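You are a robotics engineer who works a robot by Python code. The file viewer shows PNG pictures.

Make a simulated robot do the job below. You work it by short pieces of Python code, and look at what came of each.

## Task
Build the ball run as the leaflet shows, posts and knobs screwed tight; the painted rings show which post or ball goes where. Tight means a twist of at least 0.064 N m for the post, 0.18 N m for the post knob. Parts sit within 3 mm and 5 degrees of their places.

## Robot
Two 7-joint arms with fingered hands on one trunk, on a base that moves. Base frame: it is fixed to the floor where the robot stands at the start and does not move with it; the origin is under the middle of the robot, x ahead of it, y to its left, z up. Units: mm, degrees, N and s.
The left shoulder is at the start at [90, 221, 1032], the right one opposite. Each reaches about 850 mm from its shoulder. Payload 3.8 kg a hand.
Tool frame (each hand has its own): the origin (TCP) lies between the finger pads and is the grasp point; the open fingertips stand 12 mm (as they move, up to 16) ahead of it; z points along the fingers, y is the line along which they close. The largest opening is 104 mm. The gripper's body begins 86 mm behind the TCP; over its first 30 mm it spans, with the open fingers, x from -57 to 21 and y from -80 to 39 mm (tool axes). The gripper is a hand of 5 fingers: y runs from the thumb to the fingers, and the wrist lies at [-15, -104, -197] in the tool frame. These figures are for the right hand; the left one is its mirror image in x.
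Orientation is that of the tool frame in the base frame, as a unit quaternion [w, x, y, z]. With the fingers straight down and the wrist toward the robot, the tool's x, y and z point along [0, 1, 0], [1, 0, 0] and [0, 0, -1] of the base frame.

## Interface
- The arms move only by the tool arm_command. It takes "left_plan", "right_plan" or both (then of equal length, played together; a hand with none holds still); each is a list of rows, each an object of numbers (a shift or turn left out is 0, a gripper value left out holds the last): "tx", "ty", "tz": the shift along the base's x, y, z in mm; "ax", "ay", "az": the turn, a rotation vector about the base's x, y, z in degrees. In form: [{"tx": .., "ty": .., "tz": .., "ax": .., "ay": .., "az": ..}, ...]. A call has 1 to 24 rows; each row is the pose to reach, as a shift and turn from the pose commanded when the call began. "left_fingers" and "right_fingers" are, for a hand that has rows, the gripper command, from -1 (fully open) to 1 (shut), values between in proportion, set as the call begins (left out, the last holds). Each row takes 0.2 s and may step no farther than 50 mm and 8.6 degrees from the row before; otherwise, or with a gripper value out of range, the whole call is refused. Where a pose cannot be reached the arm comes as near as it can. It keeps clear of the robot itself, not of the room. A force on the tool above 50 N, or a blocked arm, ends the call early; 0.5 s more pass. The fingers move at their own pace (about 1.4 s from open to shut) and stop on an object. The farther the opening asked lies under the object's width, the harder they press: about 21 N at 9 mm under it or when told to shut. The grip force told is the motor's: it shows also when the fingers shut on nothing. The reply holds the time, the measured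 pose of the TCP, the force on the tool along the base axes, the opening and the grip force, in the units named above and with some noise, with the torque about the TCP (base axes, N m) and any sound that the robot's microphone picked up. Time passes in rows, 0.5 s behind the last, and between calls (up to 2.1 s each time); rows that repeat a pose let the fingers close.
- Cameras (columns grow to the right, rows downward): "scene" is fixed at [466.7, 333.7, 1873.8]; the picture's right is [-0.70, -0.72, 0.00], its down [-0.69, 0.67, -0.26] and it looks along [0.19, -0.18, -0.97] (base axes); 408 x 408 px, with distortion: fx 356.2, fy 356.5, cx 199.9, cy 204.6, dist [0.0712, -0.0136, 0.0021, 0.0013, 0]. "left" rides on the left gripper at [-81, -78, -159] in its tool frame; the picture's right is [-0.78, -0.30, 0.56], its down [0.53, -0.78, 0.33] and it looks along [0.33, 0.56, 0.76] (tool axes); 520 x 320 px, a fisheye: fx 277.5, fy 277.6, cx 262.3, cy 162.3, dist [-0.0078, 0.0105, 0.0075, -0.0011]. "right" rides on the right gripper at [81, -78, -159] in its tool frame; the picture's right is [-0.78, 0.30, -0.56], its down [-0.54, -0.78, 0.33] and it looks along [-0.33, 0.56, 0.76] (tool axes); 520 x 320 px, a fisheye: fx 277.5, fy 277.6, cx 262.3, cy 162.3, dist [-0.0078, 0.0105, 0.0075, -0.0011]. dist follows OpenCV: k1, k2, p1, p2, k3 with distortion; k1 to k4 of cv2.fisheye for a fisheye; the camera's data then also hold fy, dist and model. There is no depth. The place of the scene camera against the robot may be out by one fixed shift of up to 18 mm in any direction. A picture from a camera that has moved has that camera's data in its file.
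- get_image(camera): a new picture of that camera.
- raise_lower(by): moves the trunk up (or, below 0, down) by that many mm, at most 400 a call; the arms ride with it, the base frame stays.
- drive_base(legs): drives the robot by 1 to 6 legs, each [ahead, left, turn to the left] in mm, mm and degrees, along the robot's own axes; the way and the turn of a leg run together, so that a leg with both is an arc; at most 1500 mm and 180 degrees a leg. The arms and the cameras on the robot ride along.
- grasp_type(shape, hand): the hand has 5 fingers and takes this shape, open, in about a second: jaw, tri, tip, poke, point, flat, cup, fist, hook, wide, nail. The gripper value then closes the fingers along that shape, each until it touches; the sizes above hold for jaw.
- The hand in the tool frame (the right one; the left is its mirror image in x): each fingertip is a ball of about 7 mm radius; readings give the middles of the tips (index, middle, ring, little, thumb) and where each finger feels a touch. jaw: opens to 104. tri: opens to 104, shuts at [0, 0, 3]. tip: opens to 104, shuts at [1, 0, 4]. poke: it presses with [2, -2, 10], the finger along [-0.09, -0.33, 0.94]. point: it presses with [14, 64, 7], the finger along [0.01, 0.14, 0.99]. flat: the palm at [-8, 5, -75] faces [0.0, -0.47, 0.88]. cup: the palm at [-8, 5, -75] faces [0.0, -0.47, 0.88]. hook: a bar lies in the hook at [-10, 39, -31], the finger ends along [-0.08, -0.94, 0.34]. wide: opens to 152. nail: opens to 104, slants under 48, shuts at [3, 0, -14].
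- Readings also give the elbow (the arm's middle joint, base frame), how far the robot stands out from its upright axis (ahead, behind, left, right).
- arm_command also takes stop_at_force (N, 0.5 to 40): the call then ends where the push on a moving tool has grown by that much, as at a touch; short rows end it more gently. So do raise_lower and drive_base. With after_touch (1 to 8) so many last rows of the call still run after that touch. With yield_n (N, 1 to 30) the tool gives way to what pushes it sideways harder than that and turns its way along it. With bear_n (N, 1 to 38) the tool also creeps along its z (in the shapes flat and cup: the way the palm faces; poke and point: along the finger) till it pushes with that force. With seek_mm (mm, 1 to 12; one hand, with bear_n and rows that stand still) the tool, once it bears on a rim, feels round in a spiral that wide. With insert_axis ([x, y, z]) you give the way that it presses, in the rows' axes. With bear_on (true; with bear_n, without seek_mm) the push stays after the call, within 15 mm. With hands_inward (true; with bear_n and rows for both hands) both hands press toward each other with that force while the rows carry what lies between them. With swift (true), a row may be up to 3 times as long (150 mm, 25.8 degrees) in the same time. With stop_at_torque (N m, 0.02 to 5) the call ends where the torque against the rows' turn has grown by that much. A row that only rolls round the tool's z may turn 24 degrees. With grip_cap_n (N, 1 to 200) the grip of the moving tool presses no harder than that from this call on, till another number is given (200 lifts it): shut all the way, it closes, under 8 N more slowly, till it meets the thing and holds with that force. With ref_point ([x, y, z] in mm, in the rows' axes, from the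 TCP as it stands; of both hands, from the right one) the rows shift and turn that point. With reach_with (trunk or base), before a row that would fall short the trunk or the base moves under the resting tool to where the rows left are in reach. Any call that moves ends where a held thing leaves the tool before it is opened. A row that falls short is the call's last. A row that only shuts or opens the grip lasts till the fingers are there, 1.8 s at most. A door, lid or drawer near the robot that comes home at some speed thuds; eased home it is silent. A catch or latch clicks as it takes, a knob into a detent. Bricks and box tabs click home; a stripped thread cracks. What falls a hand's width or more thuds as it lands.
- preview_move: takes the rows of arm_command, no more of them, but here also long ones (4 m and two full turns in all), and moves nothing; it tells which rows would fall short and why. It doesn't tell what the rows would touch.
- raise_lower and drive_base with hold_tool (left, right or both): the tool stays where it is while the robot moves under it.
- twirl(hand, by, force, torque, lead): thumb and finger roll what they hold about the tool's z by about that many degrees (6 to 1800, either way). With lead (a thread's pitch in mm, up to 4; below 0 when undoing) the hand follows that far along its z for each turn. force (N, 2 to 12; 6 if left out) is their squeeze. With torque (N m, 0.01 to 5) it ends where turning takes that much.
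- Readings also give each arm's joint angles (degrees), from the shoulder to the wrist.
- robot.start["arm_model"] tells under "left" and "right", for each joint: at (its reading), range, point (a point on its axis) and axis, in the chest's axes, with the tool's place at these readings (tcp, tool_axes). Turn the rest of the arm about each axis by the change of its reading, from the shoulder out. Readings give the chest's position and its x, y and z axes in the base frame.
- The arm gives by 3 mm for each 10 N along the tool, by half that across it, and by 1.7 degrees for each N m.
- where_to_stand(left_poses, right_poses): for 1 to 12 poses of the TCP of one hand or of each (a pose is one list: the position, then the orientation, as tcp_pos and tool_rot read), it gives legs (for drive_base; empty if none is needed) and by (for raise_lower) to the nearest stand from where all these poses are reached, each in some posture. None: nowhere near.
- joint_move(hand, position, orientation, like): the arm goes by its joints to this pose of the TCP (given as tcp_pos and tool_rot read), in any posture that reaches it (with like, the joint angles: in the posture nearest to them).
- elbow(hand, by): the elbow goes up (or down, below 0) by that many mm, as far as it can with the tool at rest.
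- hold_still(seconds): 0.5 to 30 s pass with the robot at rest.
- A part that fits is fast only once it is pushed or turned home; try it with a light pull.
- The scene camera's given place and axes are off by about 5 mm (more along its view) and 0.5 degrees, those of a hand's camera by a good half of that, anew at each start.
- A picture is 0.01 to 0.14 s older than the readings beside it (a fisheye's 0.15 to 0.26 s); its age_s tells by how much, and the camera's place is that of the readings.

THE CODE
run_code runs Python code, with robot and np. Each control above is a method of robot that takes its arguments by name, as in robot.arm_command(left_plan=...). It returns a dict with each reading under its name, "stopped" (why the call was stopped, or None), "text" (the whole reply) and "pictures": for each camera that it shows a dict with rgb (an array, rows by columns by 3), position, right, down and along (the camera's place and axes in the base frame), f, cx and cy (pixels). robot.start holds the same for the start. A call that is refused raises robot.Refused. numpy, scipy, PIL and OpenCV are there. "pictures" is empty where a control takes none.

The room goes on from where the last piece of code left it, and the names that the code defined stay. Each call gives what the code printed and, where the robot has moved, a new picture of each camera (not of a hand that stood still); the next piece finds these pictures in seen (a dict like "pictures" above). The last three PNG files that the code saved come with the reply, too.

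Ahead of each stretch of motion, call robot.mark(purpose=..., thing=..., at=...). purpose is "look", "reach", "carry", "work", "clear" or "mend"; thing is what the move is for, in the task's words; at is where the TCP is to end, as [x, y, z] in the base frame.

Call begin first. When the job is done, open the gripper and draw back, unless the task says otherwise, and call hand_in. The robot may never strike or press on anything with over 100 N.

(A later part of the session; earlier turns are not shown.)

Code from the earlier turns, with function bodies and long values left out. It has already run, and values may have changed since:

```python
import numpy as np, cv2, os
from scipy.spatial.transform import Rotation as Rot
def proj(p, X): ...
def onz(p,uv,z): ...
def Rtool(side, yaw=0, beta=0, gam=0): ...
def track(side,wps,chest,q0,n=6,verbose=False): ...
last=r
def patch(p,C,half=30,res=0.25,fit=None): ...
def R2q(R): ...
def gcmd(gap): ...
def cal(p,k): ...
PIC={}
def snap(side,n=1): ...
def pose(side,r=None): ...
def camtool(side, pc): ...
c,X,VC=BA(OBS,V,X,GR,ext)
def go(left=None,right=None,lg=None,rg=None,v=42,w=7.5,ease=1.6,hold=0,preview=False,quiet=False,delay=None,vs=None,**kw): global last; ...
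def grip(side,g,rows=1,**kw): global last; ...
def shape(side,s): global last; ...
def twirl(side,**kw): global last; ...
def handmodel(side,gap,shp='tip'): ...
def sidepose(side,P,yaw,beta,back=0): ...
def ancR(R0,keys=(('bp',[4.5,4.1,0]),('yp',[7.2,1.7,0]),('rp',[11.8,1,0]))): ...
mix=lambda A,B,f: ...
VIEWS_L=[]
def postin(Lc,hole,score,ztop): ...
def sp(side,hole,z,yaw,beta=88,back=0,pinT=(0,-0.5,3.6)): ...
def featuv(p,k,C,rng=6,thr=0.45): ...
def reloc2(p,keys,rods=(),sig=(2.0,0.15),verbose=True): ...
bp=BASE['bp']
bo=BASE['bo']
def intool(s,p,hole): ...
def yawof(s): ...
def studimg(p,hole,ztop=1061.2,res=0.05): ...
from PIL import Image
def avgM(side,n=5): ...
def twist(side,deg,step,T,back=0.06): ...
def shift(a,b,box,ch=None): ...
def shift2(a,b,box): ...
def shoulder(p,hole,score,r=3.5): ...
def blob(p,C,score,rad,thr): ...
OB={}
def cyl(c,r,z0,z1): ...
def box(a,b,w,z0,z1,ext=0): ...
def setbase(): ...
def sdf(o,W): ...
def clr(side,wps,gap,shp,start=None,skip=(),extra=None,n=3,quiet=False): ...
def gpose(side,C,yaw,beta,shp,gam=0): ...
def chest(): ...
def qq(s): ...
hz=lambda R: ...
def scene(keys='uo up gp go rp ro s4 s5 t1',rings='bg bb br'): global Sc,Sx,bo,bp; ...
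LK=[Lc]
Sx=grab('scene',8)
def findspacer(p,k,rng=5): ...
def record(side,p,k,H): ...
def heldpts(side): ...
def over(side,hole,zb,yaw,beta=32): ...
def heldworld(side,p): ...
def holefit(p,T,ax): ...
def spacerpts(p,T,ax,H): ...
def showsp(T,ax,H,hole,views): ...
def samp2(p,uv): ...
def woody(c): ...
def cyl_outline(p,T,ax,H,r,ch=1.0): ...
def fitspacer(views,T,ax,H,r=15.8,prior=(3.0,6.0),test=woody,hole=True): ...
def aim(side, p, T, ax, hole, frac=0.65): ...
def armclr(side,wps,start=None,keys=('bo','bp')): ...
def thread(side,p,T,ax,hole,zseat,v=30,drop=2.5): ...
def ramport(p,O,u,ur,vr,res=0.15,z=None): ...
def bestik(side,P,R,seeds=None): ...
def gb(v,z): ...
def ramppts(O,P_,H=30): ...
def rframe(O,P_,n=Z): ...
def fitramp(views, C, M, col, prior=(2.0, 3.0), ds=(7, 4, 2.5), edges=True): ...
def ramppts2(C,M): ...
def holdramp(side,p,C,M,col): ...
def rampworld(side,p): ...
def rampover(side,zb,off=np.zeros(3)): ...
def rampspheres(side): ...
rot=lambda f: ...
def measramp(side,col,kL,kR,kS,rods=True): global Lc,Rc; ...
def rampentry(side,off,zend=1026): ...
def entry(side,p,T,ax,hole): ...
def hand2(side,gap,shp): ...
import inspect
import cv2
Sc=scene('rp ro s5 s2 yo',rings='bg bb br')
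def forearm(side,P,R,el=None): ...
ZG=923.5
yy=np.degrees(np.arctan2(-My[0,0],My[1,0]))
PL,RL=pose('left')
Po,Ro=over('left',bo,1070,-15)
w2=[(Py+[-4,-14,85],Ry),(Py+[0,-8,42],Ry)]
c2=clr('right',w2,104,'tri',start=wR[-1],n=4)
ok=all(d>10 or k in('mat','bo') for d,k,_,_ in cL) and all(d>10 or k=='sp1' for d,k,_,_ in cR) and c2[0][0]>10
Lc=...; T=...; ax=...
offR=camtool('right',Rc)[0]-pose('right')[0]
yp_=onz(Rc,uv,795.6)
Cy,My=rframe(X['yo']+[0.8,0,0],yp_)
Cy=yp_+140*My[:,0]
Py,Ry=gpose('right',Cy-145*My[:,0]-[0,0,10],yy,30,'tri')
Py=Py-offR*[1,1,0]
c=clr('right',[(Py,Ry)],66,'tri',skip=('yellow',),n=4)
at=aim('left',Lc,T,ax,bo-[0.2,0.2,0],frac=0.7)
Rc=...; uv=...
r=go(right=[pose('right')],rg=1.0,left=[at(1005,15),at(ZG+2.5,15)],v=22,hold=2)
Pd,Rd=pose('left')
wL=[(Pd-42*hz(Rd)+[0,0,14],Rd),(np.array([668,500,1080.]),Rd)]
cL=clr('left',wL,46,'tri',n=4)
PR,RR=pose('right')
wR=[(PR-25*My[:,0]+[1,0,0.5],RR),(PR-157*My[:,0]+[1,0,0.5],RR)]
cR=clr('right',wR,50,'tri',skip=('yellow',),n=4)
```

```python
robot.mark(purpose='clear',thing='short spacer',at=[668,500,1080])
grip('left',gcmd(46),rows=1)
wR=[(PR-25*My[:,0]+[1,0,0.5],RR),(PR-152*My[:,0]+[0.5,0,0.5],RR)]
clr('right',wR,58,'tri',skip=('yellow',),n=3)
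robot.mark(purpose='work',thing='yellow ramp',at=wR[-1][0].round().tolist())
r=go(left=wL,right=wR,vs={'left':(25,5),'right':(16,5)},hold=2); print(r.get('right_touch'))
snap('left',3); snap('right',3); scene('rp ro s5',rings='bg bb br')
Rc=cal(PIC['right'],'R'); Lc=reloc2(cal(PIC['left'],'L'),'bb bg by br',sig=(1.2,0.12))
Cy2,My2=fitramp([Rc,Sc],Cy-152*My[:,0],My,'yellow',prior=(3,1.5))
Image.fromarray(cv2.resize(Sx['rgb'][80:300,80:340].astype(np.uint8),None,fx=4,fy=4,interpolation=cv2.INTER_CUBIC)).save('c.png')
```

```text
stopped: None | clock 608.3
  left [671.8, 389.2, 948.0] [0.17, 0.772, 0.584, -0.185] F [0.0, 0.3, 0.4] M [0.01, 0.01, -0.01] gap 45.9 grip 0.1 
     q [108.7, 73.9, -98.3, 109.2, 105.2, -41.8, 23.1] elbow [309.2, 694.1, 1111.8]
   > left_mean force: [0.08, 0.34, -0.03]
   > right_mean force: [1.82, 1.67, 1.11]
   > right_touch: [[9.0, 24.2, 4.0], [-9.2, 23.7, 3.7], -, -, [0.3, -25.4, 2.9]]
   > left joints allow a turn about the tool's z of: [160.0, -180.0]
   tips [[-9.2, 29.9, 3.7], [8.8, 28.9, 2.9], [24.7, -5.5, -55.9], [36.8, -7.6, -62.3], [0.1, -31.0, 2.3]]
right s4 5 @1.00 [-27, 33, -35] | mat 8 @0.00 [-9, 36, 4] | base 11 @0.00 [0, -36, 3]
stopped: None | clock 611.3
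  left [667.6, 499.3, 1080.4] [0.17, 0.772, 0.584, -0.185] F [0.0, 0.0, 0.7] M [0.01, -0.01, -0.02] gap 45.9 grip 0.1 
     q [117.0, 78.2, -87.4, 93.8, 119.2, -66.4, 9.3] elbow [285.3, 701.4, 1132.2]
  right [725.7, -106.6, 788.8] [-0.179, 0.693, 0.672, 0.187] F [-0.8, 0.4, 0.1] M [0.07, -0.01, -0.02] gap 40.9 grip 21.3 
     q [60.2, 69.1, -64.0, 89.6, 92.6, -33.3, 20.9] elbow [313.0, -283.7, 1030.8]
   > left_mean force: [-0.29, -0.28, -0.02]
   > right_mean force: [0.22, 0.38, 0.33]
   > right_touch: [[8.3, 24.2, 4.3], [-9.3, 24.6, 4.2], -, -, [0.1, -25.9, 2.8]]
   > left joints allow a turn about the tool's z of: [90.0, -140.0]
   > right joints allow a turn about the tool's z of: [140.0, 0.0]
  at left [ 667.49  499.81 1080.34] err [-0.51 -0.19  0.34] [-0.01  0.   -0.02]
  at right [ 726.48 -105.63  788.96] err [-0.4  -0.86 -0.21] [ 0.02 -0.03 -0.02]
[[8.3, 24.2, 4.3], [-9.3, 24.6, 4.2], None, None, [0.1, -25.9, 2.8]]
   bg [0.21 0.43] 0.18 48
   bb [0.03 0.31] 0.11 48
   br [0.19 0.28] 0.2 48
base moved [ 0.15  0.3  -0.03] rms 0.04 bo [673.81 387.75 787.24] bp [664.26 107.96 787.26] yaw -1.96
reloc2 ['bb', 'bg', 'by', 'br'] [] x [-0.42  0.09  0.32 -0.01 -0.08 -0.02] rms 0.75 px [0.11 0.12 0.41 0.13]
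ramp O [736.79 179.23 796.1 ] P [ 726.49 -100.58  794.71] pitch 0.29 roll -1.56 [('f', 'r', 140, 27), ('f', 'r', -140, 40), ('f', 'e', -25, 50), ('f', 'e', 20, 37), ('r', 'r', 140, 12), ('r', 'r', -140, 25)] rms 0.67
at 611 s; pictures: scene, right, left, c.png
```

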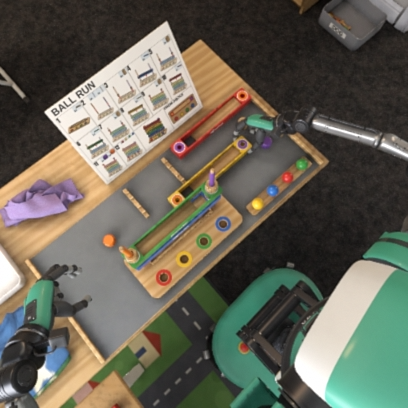

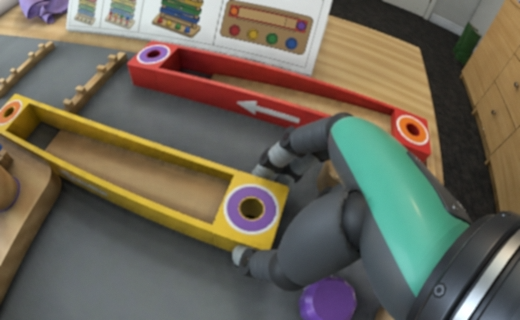

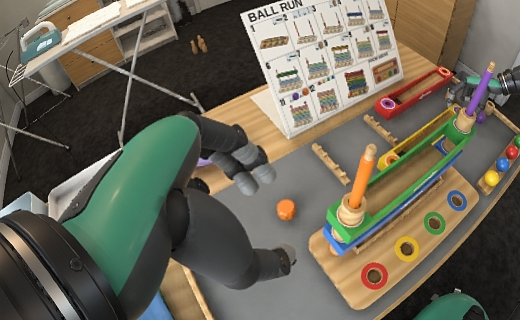

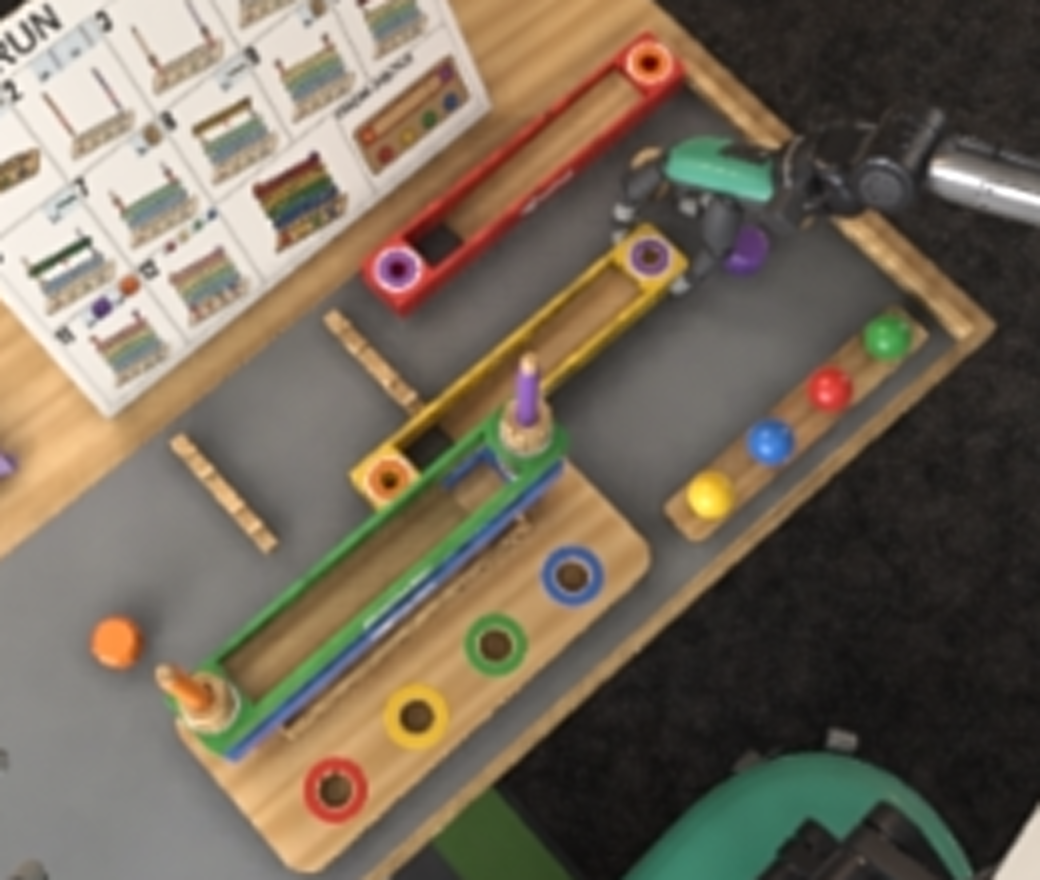

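```python
Cy2,My2=rframe(np.r_[(Cy2+140*My2[:,0])[:2],795.6],np.r_[(Cy2-140*My2[:,0])[:2],795.6])
OB['yellow']=box(Cy2+140*My2[:,0],Cy2-140*My2[:,0],50,765.5,795.6,ext=20)
y2=np.degrees(np.arctan2(-My2[0,0],My2[1,0])); offR=camtool('right',Rc)[0]-pose('right')[0]; print(y2,offR)
PR,RR=pose('right')
Pc,Rcc=gpose('right',Cy2-4*My2[:,0]-[0,0,9],y2,24,'tri'); Pc=Pc-offR*[1,1,0]
wR=[(PR+25*My2[:,0]+[0,0,12],mix(RR,Rcc,.4)),(Pc-35*My2[:,0]+[0,0,8],Rcc),(Pc,Rcc)]
c=clr('right',wR,64,'tri',n=5)
if all(d>(2 if k in('yellow','s4') else 8) for d,k,_,_ in c):
    robot.mark(purpose='reach',thing='yellow ramp',at=Pc.round().tolist())
    r=go(right=wR,rg=gcmd(64),v=22,w=4,delay={'right':2},hold=2)
    snap('right',3); Rc=cal(PIC['right'],'R'); scene('rp ro s5 s4',rings=None)
    C,M=fitramp([Rc,Sc],Cy2,My2,'yellow',prior=(3,1)); t,R=camtool('right',Rc); print('pin in tool',R.T@(C-4*M[:,0]-9*M[:,2]-t),r['right_fingertips'])
```

```text
-2.108570929192602 [-0.22 -0.94 -0.28]
right s4 5 @0.00 [-27, 33, -35] | yellow 6 @0.15 [0, -39, 3] | mat 9 @0.00 [-9, 39, 4] | sp1 13 @1.00 [81, -78, -159] | bp 22 @1.00 [81, -78, -159]
stopped: None | clock 614.9
  right [731.8, 35.9, 788.1] [-0.146, 0.706, 0.676, 0.15] F [0.7, 0.2, -0.1] M [0.02, 0.03, 0.02] gap 63.6 grip 0.1 
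     q [66.7, 55.2, -69.8, 99.7, 54.0, -44.3, 60.1] elbow [367.9, -246.1, 1002.5]
   > left_mean force: [-0.08, -0.12, -0.5]
   > right_mean force: [0.15, 0.63, 0.12]
   > right joints allow a turn about the tool's z of: [150.0, -20.0]
  at right [731.37  35.4  789.33] err [ 0.01  0.51 -0.38] [ 0.08  0.11 -0.16]
ramp O [737.37 180.61 797.01] P [726.47 -99.18 797.09] pitch -0.02 roll -0.19 [('f', 'e', -25, 30), ('f', 'e', 20, 24), ('r', 'r', 140, 18), ('r', 'r', -140, 21)] rms 0.54
pin in tool [0.1  0.68 1.56] [[8.9, 39.0, 3.9], [-9.6, 38.5, 3.7], [-25.1, -6.7, -56.5], [-35.1, -7.4, -61.7], [0.1, -39.8, 2.8]]
at 615 s; pictures: scene, right
```

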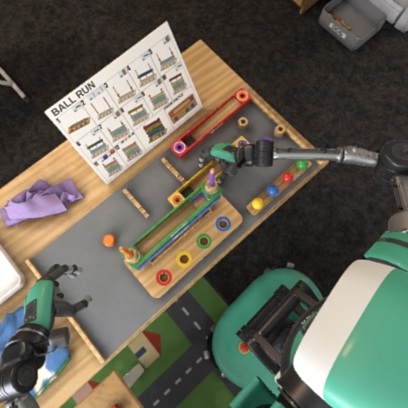

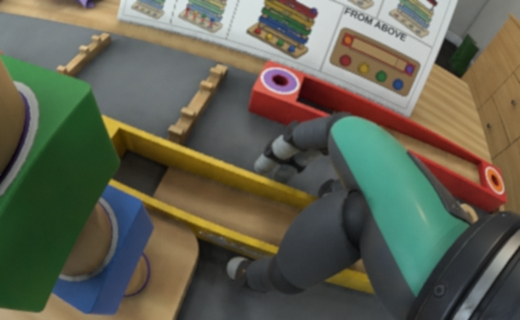

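```python
r=grip('right',1.0,rows=2); tt=r.get('right_touch')
snap('right',3); Rc=cal(PIC['right'],'R')
C,M=fitramp([Rc,Sc],Cy2,My2,'yellow',prior=(3,1)); Cf,Mf=rframe(np.r_[(C+140*M[:,0])[:2],795.6],np.r_[(C-140*M[:,0])[:2],795.6]); holdramp('right',Rc,Cf,Mf,'yellow')
PR,RR=pose('right'); Ph,Rh=rampover('right',1072)
wR=[(PR+[3,-4,35],RR),(PR+[12,-8,120],RR),(np.array([738,50,1075.]),mix(RR,Rh,.6)),(np.array([705,170,1112.]),Rh),(Ph+[2,-12,6],Rh),(Ph,Rh)]
c=clr('right',wR,50,'tri',extra=rampspheres('right'),n=6); a=armclr('right',wR)
if tt and tt[0] and tt[1] and tt[4] and all(d>6 or k in('mat','base') for d,k,_,_ in c) and a>10:
    robot.mark(purpose='carry',thing='yellow ramp',at=Ph.round().tolist())
    r=go(right=wR,v=30,hold=2); print(r.get('right_touch'))
    C,M,off=measramp('right','yellow','br by bg bb','bb bg by br','rp ro s4 s5')
```

```text
stopped: None | clock 616.6
  right [732.0, 35.5, 788.1] [-0.147, 0.706, 0.676, 0.15] F [1.3, -0.3, -1.0] M [0.01, -0.03, 0.02] gap 40.3 grip 21.2 
     q [66.7, 55.3, -69.8, 99.7, 54.1, -44.3, 60.0] elbow [367.9, -246.1, 1002.5]
   > left_mean force: [-0.06, 0.09, -0.13]
   > right_mean force: [0.02, -0.13, -0.1]
   > right_touch: [[8.0, 24.3, 4.8], [-8.5, 23.6, 3.8], -, -, [0.1, -25.8, 2.9]]
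   > right joints allow a turn about the tool's z of: [150.0, -20.0]
   tips [[7.9, 28.0, 3.8], [-7.7, 29.0, 4.0], [-25.1, -7.1, -61.9], [-35.9, -6.7, -67.9], [-0.9, -30.8, 3.0]]
ramp O [737.46 180.26 795.98] P [726.31 -99.52 796.02] pitch -0.01 roll -0.39 [('f', 'e', -25, 29), ('f', 'e', 20, 26), ('r', 'r', 140, 16), ('r', 'r', -140, 22)] rms 0.6
in tool [ 6.85  0.41 -3.58] [179.74 -24.14  -0.14]
right mat -1 @0.00 [136, -11, 71] | base 4 @0.00 [46, -11, 30] | bo 10 @1.00 [136, -11, 71] | bp 10 @1.00 [-134, -10, -50] | rail1 11 @0.03 [113, 11, 61] | sp1 13 @0.00 [81, -78, -159]
right forearm 111 green 0.0 joint margin 32 ik err 0.0
stopped: None | clock 621.2
  right [667.4, 242.0, 1096.0] [-0.146, 0.705, 0.678, 0.148] F [-0.4, -0.6, -2.2] M [0.04, -0.03, 0.02] gap 40.0 grip 21.2 
     q [104.5, 25.8, -65.8, 101.9, 66.2, -86.1, 83.0] elbow [479.3, -122.8, 1128.2]
   > left_mean force: [-0.17, 0.39, 0.05]
   > right_mean force: [-0.07, 0.31, -1.58]
   > right_touch: [[8.7, 24.1, 4.1], [-9.0, 23.8, 3.8], -, -, [1.3, -25.7, 3.1]]
   > right joints allow a turn about the tool's z of: [110.0, -160.0]
  at right [ 667.79  242.89 1095.97] err [-0.63 -0.2   0.03] [-0.07  0.01 -0.05]
[[8.7, 24.1, 4.1], [-9.0, 23.8, 3.8], None, None, [1.3, -25.7, 3.1]]
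reloc2 ['br', 'by', 'bg', 'bb'] [] x [-0.38  0.02  0.3  -0.   -0.07 -0.02] rms 0.81 px [0.14 0.48 0.13 0.12]
reloc2 ['by', 'br'] [] x [ 0.39 -0.42 -0.24  0.01  0.06  0.07] rms 0.99 px [0.45 0.51]
ramp O [ 673.96  387.58 1107.29] P [ 661.63  107.98 1098.87] pitch 1.72 roll 1.07 [('f', 'r', 140, 40), ('f', 'e', -25, 34), ('f', 'e', 20, 26), ('f', 'r', 140, 40), ('f', 'e', -25, 31), ('f', 'e', 20, 27), ('r', 'r', 140, 30), ('r', 'r', -140, 26)] rms 0.85
in tool [ 7.28  0.31 -3.94] [-179.36  -22.23    0.21]
off [-0.55 -0.15  0.55] | hole bottoms - posts: O [ -0.4   0.7 290.1] P [ -3.2   0.9 281.6]
at 621 s; pictures: scene, right, a.png, b.png
```

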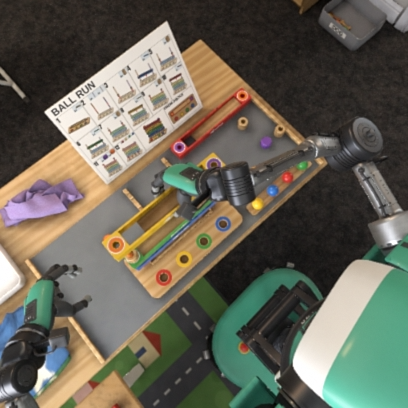

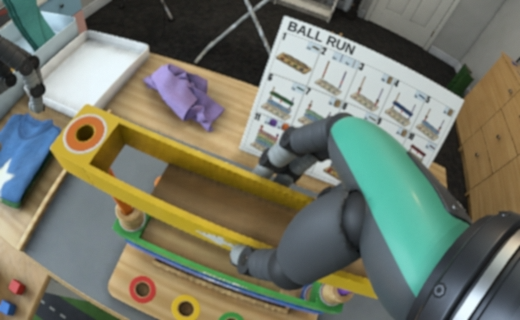

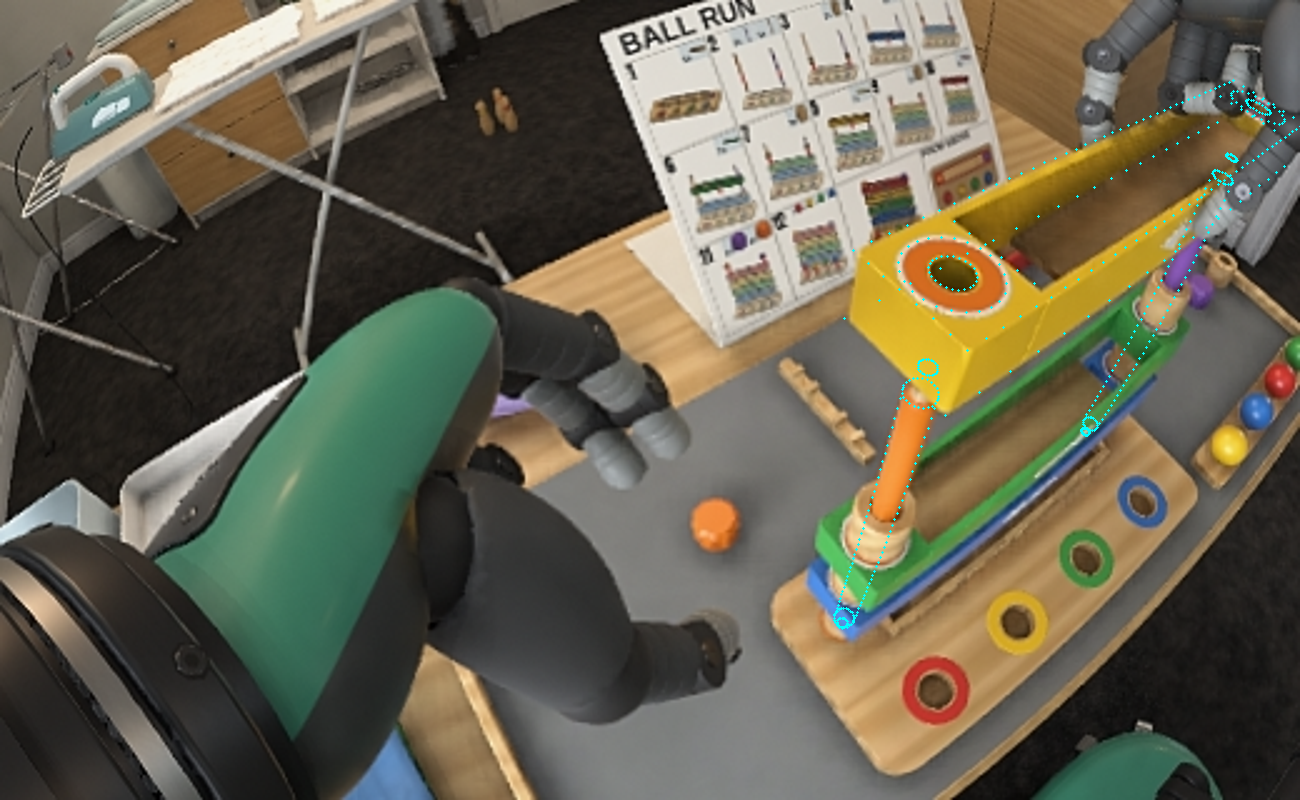

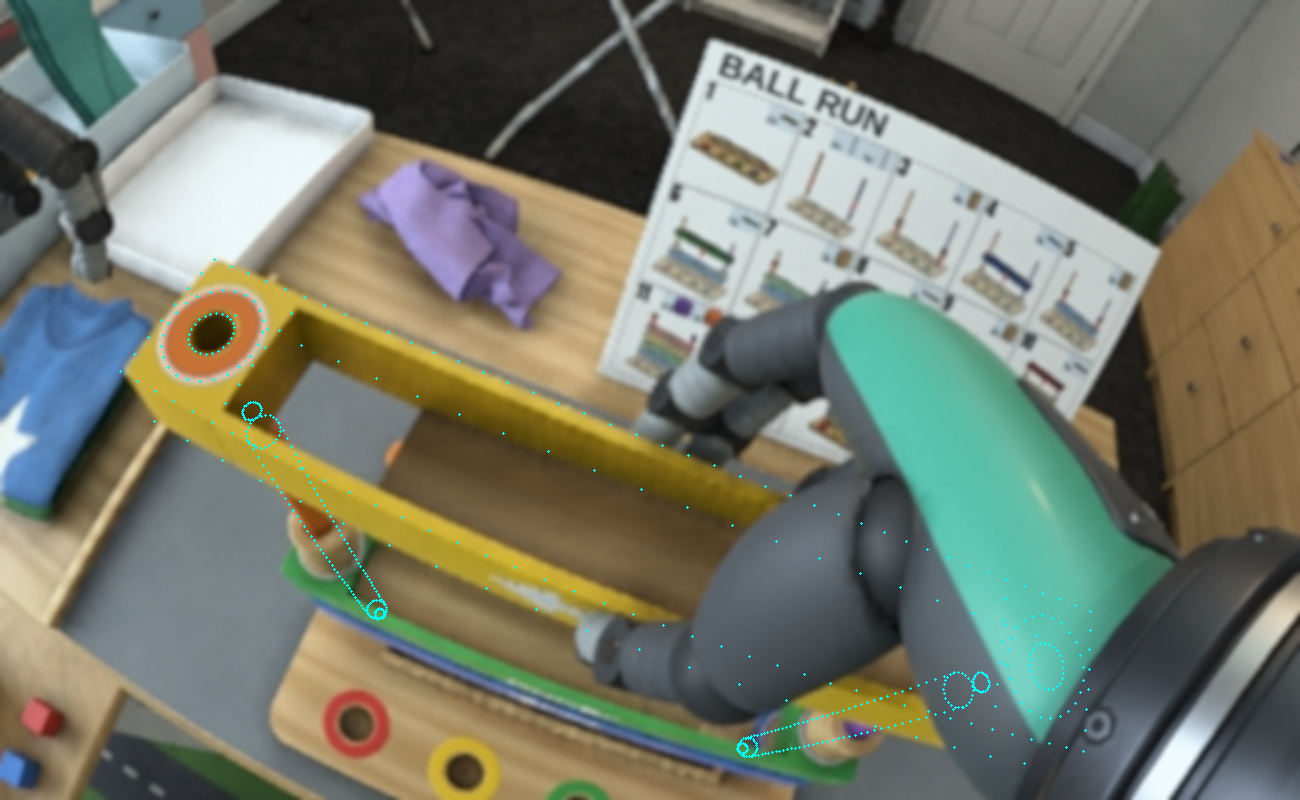

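```python
def FM(side):
    return np.array(last[side+'_mean force'] if side+'_mean force' in last else last[side+'_force']),np.array(last[side+'_moment'])
ZY=ZG+32
robot.mark(purpose='carry',thing='yellow ramp',at=rampover('right',ZY,off)[0].round().tolist())
r=go(right=[rampover('right',1068,off),rampover('right',1062,off),rampover('right',1028,off)],v=4.5,w=1.2,ease=1.0,hold=2,stop_at_force=3.5); print(r.get('right_touch'))
C,M,off=measramp('right','yellow','br by bg bb','bb bg by br','rp ro s4 s5')
```

```text
stopped: None | clock 624.1
  right [669.0, 242.7, 1052.3] [-0.129, 0.704, 0.683, 0.142] F [-1.5, 1.1, -1.6] M [0.03, 0.03, 0.06] gap 39.7 grip 21.2 
     q [100.6, 27.2, -68.7, 105.2, 61.4, -83.9, 83.7] elbow [477.3, -131.2, 1107.9]
   > left_mean force: [0.08, -0.18, 0.11]
   > right_mean force: [-0.5, 0.39, -1.29]
   > right_touch: [[8.4, 23.8, 3.3], [-9.2, 24.1, 4.4], -, -, [1.4, -26.0, 2.5]]
   > right joints allow a turn about the tool's z of: [130.0, -170.0]
  at right [ 669.03  242.78 1051.72] err [-0.16  0.02  0.68] [-0.04 -0.01 -0.04]
[[8.4, 23.8, 3.3], [-9.2, 24.1, 4.4], None, None, [1.4, -26.0, 2.5]]
reloc2 ['br', 'by', 'bg', 'bb'] [] x [-0.42  0.15  0.32 -0.01 -0.08 -0.01] rms 0.78 px [0.13 0.43 0.11 0.12]
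reloc2 ['by', 'br'] [] x [ 1.01 -0.27 -0.37 -0.01  0.09  0.05] rms 1.08 px [0.5  0.52]
ramp O [ 673.8   386.96 1061.47] P [ 665.26  107.12 1057.66] pitch 0.78 roll -1.58 [('f', 'r', 140, 40), ('f', 'e', -25, 33), ('f', 'e', 20, 28), ('f', 'r', 140, 40), ('f', 'e', -25, 31), ('f', 'e', 20, 27), ('r', 'r', 140, 30), ('r', 'r', -140, 33)] rms 0.77
in tool [ 7.25  0.39 -3.81] [179.29 -21.38  -0.1 ]
off [ 0.03 -1.01  1.58] | hole bottoms - posts: O [  0.8  -0.4 244.2] P [  1.8  -0.5 240.4]
at 624 s; pictures: scene, right, a.png, b.png
```

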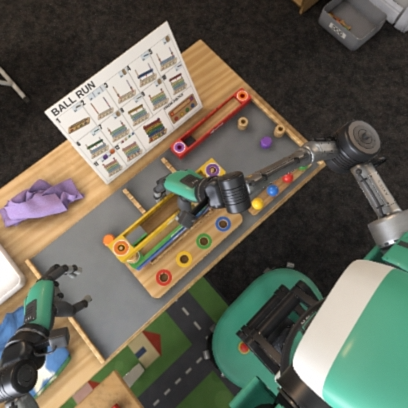

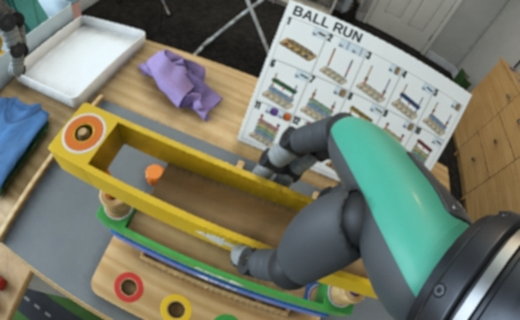

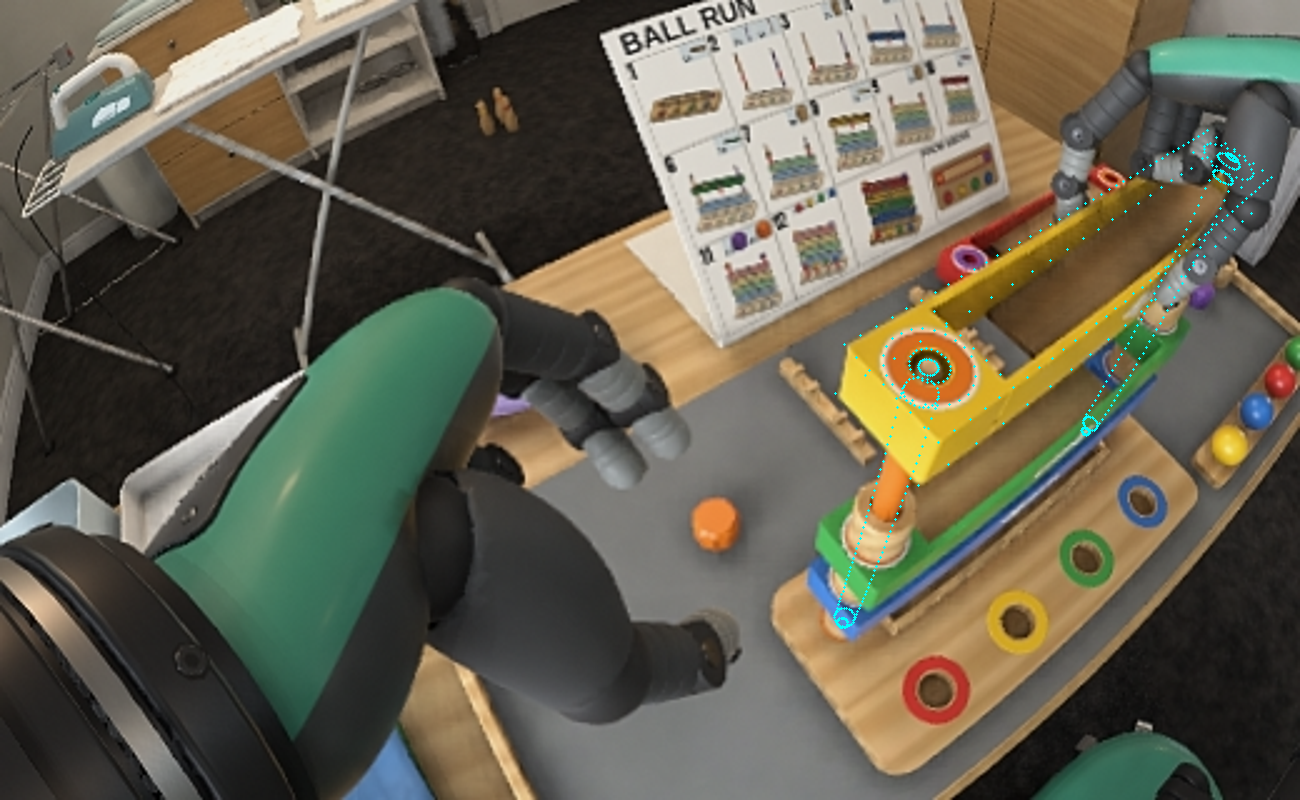

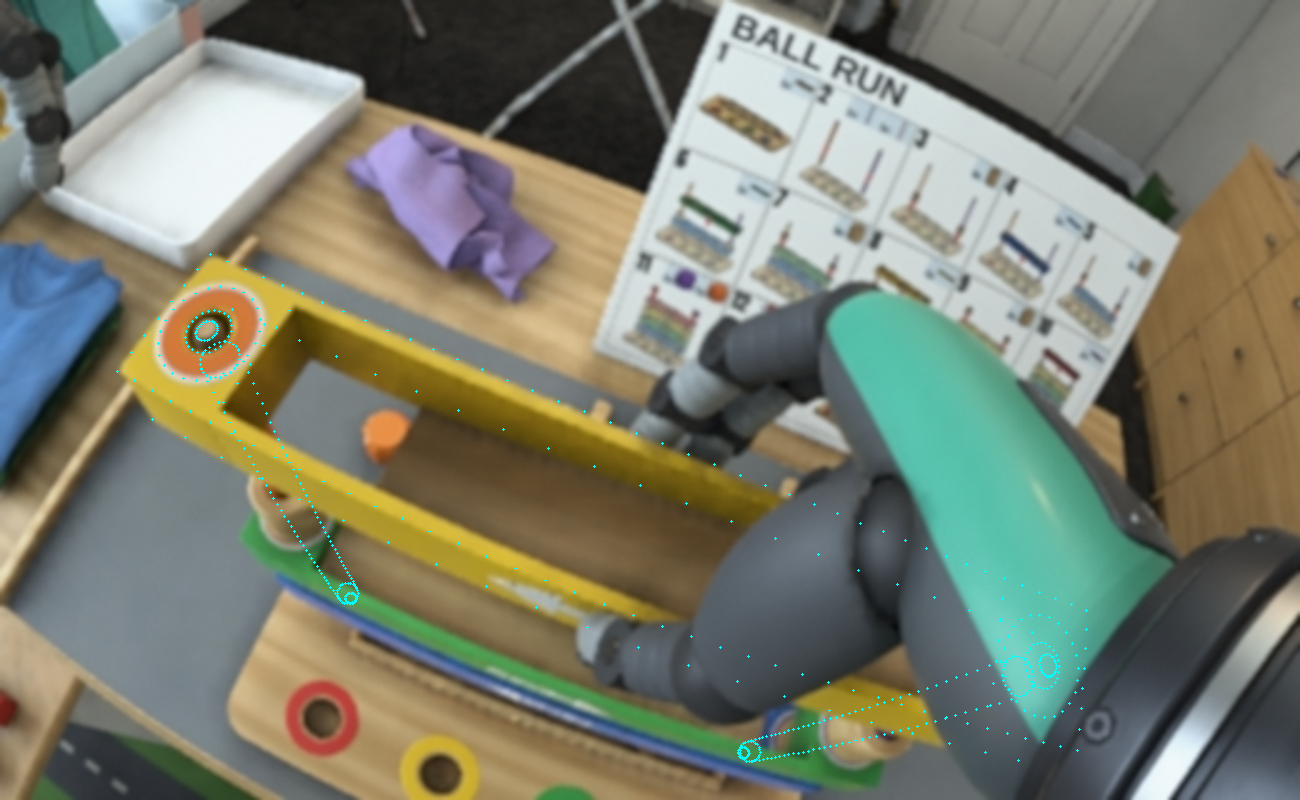

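```python
PR,RR=pose('right')
Rn=Rot.from_rotvec(np.radians([-0.7,-0.5,0.05])).as_matrix()@RR
print('pitch/roll after',np.degrees((Rn@RR.T@M)[2,:2]))
dz=C[2]-(ZY+30); print(dz)
w=[(PR+[-0.4,0.3,-8],Rn),(PR+[-0.4,0.3,-dz-0.3],Rn)]
clr('right',w,64,'tri',n=4); armclr('right',w)
r=go(right=w,v=5,w=1,ease=1.0,hold=2,stop_at_force=3); print(r.get('right_touch'))
C,M,off=measramp('right','yellow','br by bg bb','bb bg by br','rp ro s4 s5')
```

```text
pitch/roll after [ 0.1 -2.1]
74.06516430659644
right bp 36 @1.00 [-35, -15, -105] | green 43 @1.00 [-9, 39, 4] | sp1 73 @1.00 [-45, 26, -45] | blue 104 @1.00 [-9, 39, 4]
right forearm 101 bp 1.0 joint margin 32 ik err 0.0
stopped: stopped in row 17 (right hand): the force on the tool changed by as much as was asked; the commanded pose now lies on the row's line, as far along as the tool got | clock 628.1
  right [669.2, 242.1, 979.9] [-0.125, 0.704, 0.685, 0.143] F [0.2, 0.1, -0.6] M [-0.01, 0.04, -0.05] gap 40.0 grip 21.1 
     q [94.3, 29.6, -74.1, 109.4, 53.6, -78.5, 87.2] elbow [472.9, -138.3, 1076.8]
   > right_touch: [[9.0, 24.0, 3.8], [-8.9, 24.2, 3.5], -, -, [-0.1, -25.7, 2.9]]
   > right joints allow a turn about the tool's z of: [110.0, -220.0]
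   > stopped in row 17 (right hand): the force on the tool changed by as much as was asked; the commanded pose now lies on the row's line, as far along as the tool got
  at right [668.49 243.51 979.27] err [-0.14  0.43  1.92] [ 0.36  0.1  -0.07]
[[9.0, 24.0, 3.8], [-8.9, 24.2, 3.5], None, None, [-0.1, -25.7, 2.9]]
reloc2 ['br', 'bg', 'bb'] [] x [-0.51 -0.07  0.62  0.01 -0.08  0.01] rms 0.29 px [0.02 0.   0.05]
reloc2 ['by', 'br'] [] x [ 1.4  -0.57 -0.7  -0.01  0.1   0.07] rms 1.24 px [0.54 0.61]
ramp O [672.66 387.78 986.67] P [665.45 107.88 986.28] pitch 0.08 roll -1.04 [('f', 'r', 140, 34), ('f', 'e', -25, 32), ('f', 'e', 20, 30), ('f', 'r', 140, 35), ('f', 'e', -25, 31), ('f', 'e', 20, 29), ('r', 'r', 140, 25), ('r', 'r', -140, 33)] rms 0.74
in tool [ 6.77  0.54 -4.14] [-179.69  -21.73   -0.51]
off [-0.01 -0.41  0.83] | hole bottoms - posts: O [ -0.6   0.1 169.4] P [  1.7  -0.1 169. ]
at 628 s; pictures: scene, right, a.png, b.png
```

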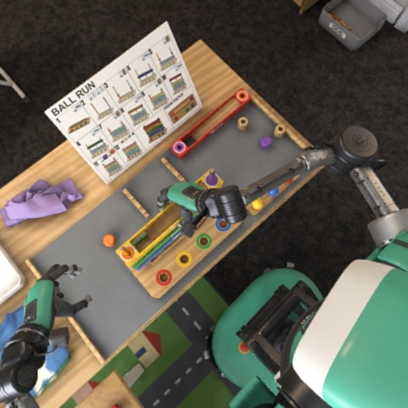

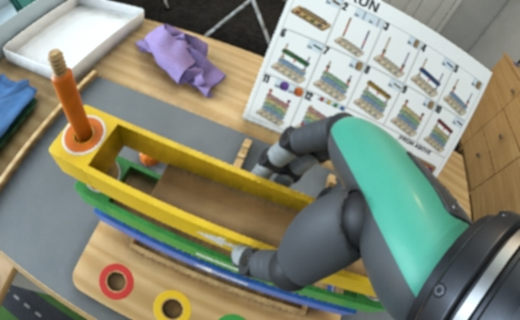

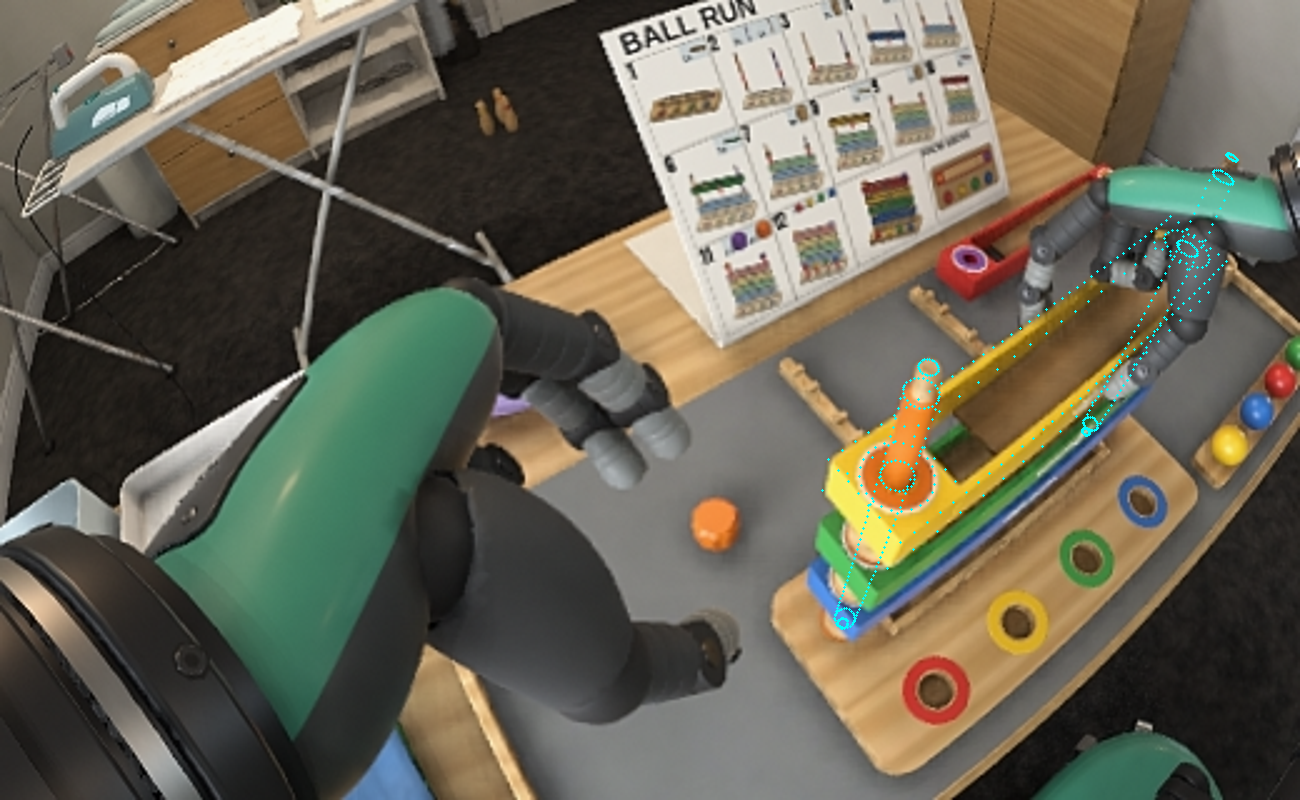

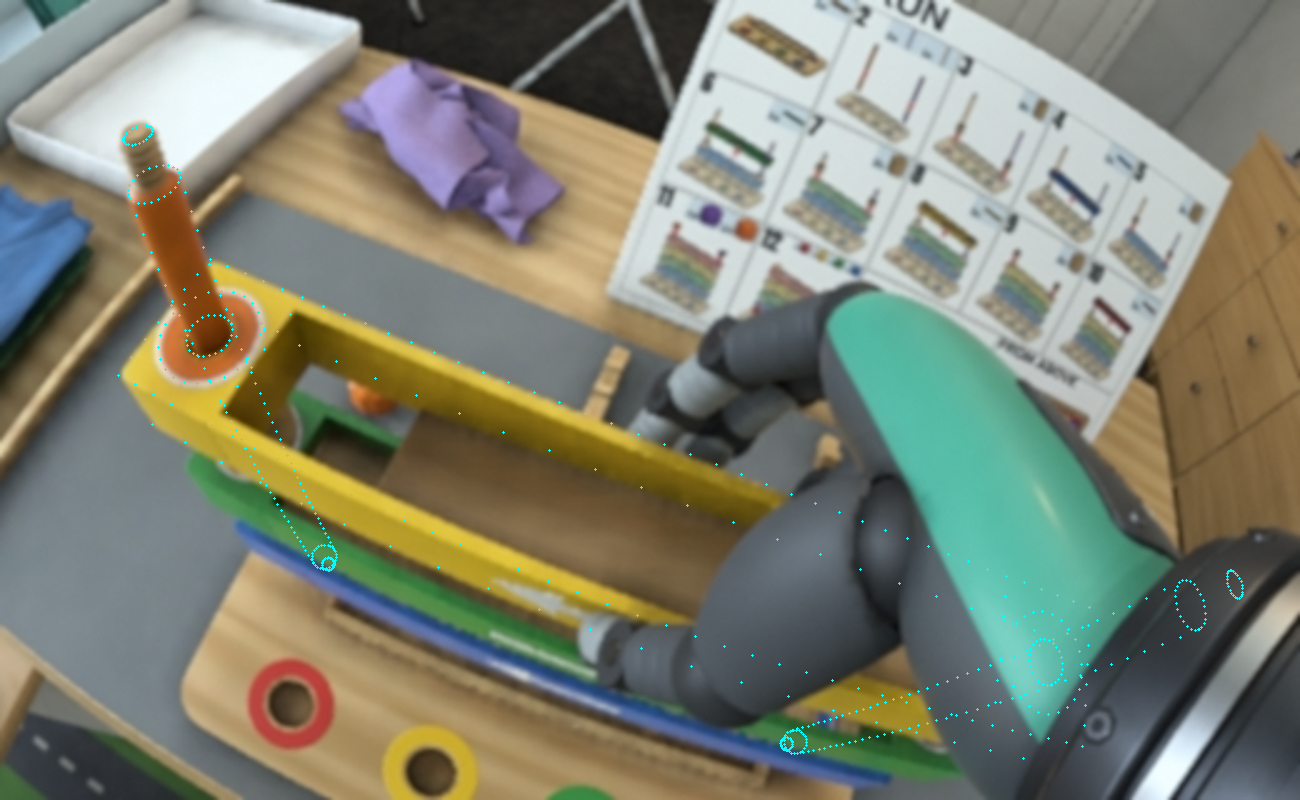

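```python
ZYT=986.4
OB['yellow']=box(bo,bp,50,ZYT-30,ZYT,ext=20); X['Lo']=np.r_[bo[:2],ZYT]; X['Lp']=np.r_[bp[:2],ZYT]
am=robot.start['arm_model']['right']; print([j['range'] for j in am['joints']] if 'joints' in am else am)
```

```text
{'at': [117.33, 44.51, -51.87, 118.59, 82.04, -115.17, 66.16], 'range': [[-66.0, 170.0], [-23.0, 147.0], [-147.0, 147.0], [2.0, 144.0], [-164.0, 164.0], [-115.0, 115.0], [-172.0, 172.0]], 'point': [[39.6, -152.1, 0.2], [39.6, -221.1, 0.2], [95.1, -282.5, 28.9], [230.6, -409.2, 119.6], [237.2, -332.6, 196.8], [210.0, -147.9, 318.9], [254.1, -148.0, 286.1]], 'axis': [[0.0, -1.0, 0.0], [0.4594, 0.0, -0.8882], [0.6334, -0.7011, 0.3276], [-0.7458, -0.4403, 0.4999], [-0.122, 0.828, 0.5473], [0.5452, -0.4048, 0.734], [0.8025, -0.001, -0.5966]], 'slides': [False, False, False, False, False, False, False], 'tcp': [365.8, -133.1, 159.1], 'tool_axes': [[0.0012, 1.0, -0.0001], [0.9595, -0.0011, 0.2818], [0.2818, -0.0004, -0.9595]]}
at 628 s; pictures: none, as the robot has not moved
```

```python
ch=chest(); print(ch[0])
Cr,Mr=rframe(X['ro'],X['rp']); print(Cr,Mr[:,0])
mid=(bo+bp)/2
for dz in (0,120,240):
  chz=(ch[0]+[0,0,dz],ch[1])
  for sgn in (1,-1):
    for be in (-20,-10,0,10,20):
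        q=np.array([70,50,-65,80,70,-50,30.]); res=[]
        wps=[((856,-86,790),(-2,be,0)),((830,-70,1000),(-2,be,0))]
        for f in np.linspace(0,1,13)[1:]:
            P=np.array([830,-70,1000.])*(1-f)+np.array([mid[0],mid[1],1110])*f; wps.append((P,(-2+sgn*180*f,be,0)))
        wps.append(((mid[0],mid[1],1040),(-2+sgn*180,be,0)))
        o=track('right',wps,chz,q)
        print(dz,sgn,be,'pick err',round(o[0][1]),'max err',round(max(x[1] for x in o[1:])),'min margin',round(min(x[2] for x in o[1:])),'end',o[-1][0].round(),round(o[-1][1]),o[-1][3].round())
```

```text
[ 160.5  192.6 1109.1]
[856.19 -85.64 795.64] [-0.04 -1.   -0.  ]
0 1 -20 pick err 0 max err 76 min margin 0 end [ 111.  -12.  -72.   16.  116. -115. -140.] 59 [ 474.   61. 1159.]
0 1 -10 pick err 0 max err 94 min margin 0 end [ 112.  -13.  -71.   19.  109. -115. -134.] 73 [ 472.   65. 1162.]
0 1 0 pick err 0 max err 126 min margin 0 end [ 116.  -23.  -80.    4.  112. -115. -137.] 102 [ 448.  113. 1171.]
0 1 10 pick err 0 max err 131 min margin 1 end [ 116.  -14.  -85.   23.  116. -114. -123.] 98 [ 466.   72. 1173.]
0 1 20 pick err 0 max err 169 min margin 0 end [ 115.  -15.  -80.   19.  102. -115. -123.] 157 [ 465.   75. 1175.]
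0 -1 -20 pick err 0 max err 257 min margin 0 end [ 115.  -19.  -77.    4.  116. -115.  172.] 214 [ 456.   96. 1172.]
0 -1 -10 pick err 0 max err 257 min margin 0 end [ 117.  -23.  -92.    2.  122. -115.  172.] 220 [ 447.  114. 1173.]
0 -1 0 pick err 0 max err 279 min margin 0 end [ 121.  -23. -124.    8.  153. -115.  172.] 243 [ 448.  109. 1177.]
0 -1 10 pick err 0 max err 277 min margin 0 end [ 123.  -23. -123.    7.  144. -115.  172.] 248 [ 446.  109. 1182.]
0 -1 20 pick err 0 max err 306 min margin 0 end [ 121.  -23. -106.    2.  110. -115.  170.] 282 [ 445.  112. 1180.]
120 1 -20 pick err 0 max err 17 min margin 0 end [  97.   -4.  -76.   32.  114. -112. -140.] 0 [ 489.   23. 1210.]
120 1 -10 pick err 0 max err 68 min margin 0 end [ 102.  -22.  -79.    2.  106. -115. -148.] 32 [ 459.  110. 1233.]
120 1 0 pick err 0 max err 57 min margin 0 end [ 102.  -14.  -83.   23.  109. -115. -133.] 26 [ 476.   72. 1228.]
120 1 10 pick err 0 max err 90 min margin 0 end [ 104.  -23.  -91.    8.  110. -115. -136.] 55 [ 457.  114. 1233.]
120 1 20 pick err 0 max err 131 min margin 0 end [ 104.  -15.  -88.   21.  103. -115. -125.] 112 [ 474.   76. 1234.]
120 -1 -20 pick err 0 max err 210 min margin 0 end [ 108.  -23.  -63.    2.   92. -115.  172.] 204 [ 455.  111. 1265.]
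120 -1 -10 pick err 0 max err 215 min margin 0 end [ 103.  -23.  -77.    2.  102. -115.  172.] 174 [ 457.  113. 1238.]
120 -1 0 pick err 0 max err 219 min margin 0 end [ 104.  -19.  -92.   12.  111. -115.  172.] 187 [ 466.   95. 1235.]
120 -1 10 pick err 0 max err 232 min margin 0 end [ 105.  -23.  -99.    2.  108. -115.  172.] 203 [ 457.  114. 1233.]
120 -1 20 pick err 0 max err 250 min margin 0 end [ 107.  -23. -120.    6.  128. -115.  172.] 224 [ 459.  110. 1235.]
240 1 -20 pick err 68 max err 0 min margin 6 end [  87.  -11.  -73.   18.  101. -107. -153.] 0 [ 475.   58. 1281.]
240 1 -10 pick err 97 max err 14 min margin 1 end [  88.  -13.  -74.   20.   96. -109. -145.] 14 [ 473.   66. 1285.]
240 1 0 pick err 84 max err 36 min margin 0 end [  89.  -15.  -77.   19.   93. -112. -139.] 36 [ 470.   75. 1290.]
240 1 10 pick err 117 max err 66 min margin 0 end [  90.  -15.  -83.   21.   94. -115. -133.] 66 [ 471.   75. 1294.]
240 1 20 pick err 132 max err 116 min margin 0 end [  90.  -15.  -83.   19.   88. -115. -128.] 108 [ 470.   77. 1293.]
240 -1 -20 pick err 68 max err 185 min margin 0 end [  92.  -23.  -57.    2.   83. -108.  172.] 165 [ 458.  110. 1317.]
240 -1 -10 pick err 97 max err 161 min margin 0 end [  90.  -18.  -78.   11.   99. -109.  172.] 161 [ 465.   89. 1294.]
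240 -1 0 pick err 84 max err 194 min margin 0 end [  92.  -17.  -92.   14.  108. -112.  172.] 175 [ 467.   87. 1298.]
240 -1 10 pick err 117 max err 193 min margin 0 end [  92.  -23.  -85.    2.   90. -115.  172.] 180 [ 454.  114. 1305.]
240 -1 20 pick err 132 max err 276 min margin 0 end [  84.  -23.   53.   20.  -63. -115.  172.] 257 [ 471.   66. 1277.]
at 628 s; pictures: none, as the robot has not moved
```

```python
def PQ(P,R): return list(map(float,P))+list(map(float,R2q(R)))
for be in (-15,-25,-32):
    for ga in (0,6):
        poses=[PQ([mid[0],mid[1],z],Rtool('right',178,be,ga)) for z in (1040,1105)]+[PQ([760,60,1100],Rtool('right',90,be,ga))]
        r=robot.where_to_stand(right_poses=poses); print(be,ga,r['text'][:200].replace('\n',' | '))
```

```text
-15 0 legs: [[150.0, 75.0, 0.0]] | by: 0.0
-15 6 legs: [[150.0, 75.0, 0.0]] | by: 0.0
-25 0 legs: [[150.0, 0.0, 0.0]] | by: 0.0
-25 6 legs: [[150.0, 75.0, 0.0]] | by: 0.0
-32 0 legs: [[150.0, 0.0, 0.0]] | by: 0.0
-32 6 legs: [[150.0, 0.0, 0.0]] | by: 0.0
at 628 s; pictures: scene
```

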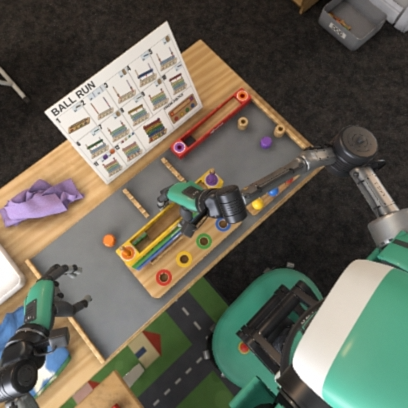

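```python
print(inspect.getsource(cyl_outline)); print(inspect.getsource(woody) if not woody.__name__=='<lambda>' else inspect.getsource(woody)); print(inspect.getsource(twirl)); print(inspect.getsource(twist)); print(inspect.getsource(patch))
print(type(VIEWS_L),len(VIEWS_L),type(LK))
def crop(p,C,h=28,s=10):
    c=proj(p,np.array(C,float)[None])[0]; H_,W_=p['rgb'].shape[:2]; x0,y0=int(np.clip(c[0]-h,0,W_-2*h)),int(np.clip(c[1]-h,0,H_-2*h))
    return np.array(Image.fromarray(p['rgb'][y0:y0+2*h,x0:x0+2*h].astype(np.uint8)).resize((2*h*s,2*h*s),Image.BICUBIC)),np.array([x0,y0])
ims=[crop(Lc,[790,408,780],20,12)[0],crop(Sc,[790,408,780],20,12)[0],crop(Sc,[681,-166,780],20,12)[0]]
Image.fromarray(np.hstack(ims)).save('a.png')
```

```text
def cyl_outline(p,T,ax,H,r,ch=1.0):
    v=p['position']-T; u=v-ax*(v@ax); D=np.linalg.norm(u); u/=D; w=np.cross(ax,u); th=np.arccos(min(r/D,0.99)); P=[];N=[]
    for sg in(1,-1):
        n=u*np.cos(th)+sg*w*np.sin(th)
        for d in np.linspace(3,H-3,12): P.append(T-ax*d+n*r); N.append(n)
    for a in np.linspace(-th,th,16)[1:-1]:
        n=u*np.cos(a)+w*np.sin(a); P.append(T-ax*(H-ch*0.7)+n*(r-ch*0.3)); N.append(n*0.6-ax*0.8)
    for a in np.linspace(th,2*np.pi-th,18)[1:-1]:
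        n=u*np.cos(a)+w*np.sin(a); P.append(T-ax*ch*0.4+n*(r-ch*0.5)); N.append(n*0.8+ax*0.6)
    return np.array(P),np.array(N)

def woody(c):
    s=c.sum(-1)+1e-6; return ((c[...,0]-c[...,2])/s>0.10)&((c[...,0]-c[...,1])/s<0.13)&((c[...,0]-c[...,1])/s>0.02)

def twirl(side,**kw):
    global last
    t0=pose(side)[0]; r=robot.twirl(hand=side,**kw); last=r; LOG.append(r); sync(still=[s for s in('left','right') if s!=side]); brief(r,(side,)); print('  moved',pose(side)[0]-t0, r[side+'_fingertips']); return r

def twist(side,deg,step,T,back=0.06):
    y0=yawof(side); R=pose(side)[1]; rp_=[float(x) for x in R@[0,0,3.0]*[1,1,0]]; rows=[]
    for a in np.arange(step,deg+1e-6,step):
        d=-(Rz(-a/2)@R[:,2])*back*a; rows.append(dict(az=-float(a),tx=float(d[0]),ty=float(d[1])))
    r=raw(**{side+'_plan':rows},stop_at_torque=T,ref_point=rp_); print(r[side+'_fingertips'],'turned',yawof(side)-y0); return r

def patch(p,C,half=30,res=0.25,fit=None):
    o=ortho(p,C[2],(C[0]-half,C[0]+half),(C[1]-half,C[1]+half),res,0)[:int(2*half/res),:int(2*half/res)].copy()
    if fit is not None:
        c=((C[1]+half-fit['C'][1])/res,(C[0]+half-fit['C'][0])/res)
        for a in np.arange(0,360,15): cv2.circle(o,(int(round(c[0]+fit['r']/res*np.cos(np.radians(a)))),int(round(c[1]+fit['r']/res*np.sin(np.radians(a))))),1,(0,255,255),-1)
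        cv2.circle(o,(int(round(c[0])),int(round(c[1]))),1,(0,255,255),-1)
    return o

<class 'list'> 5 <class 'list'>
at 628 s; pictures: a.png
```

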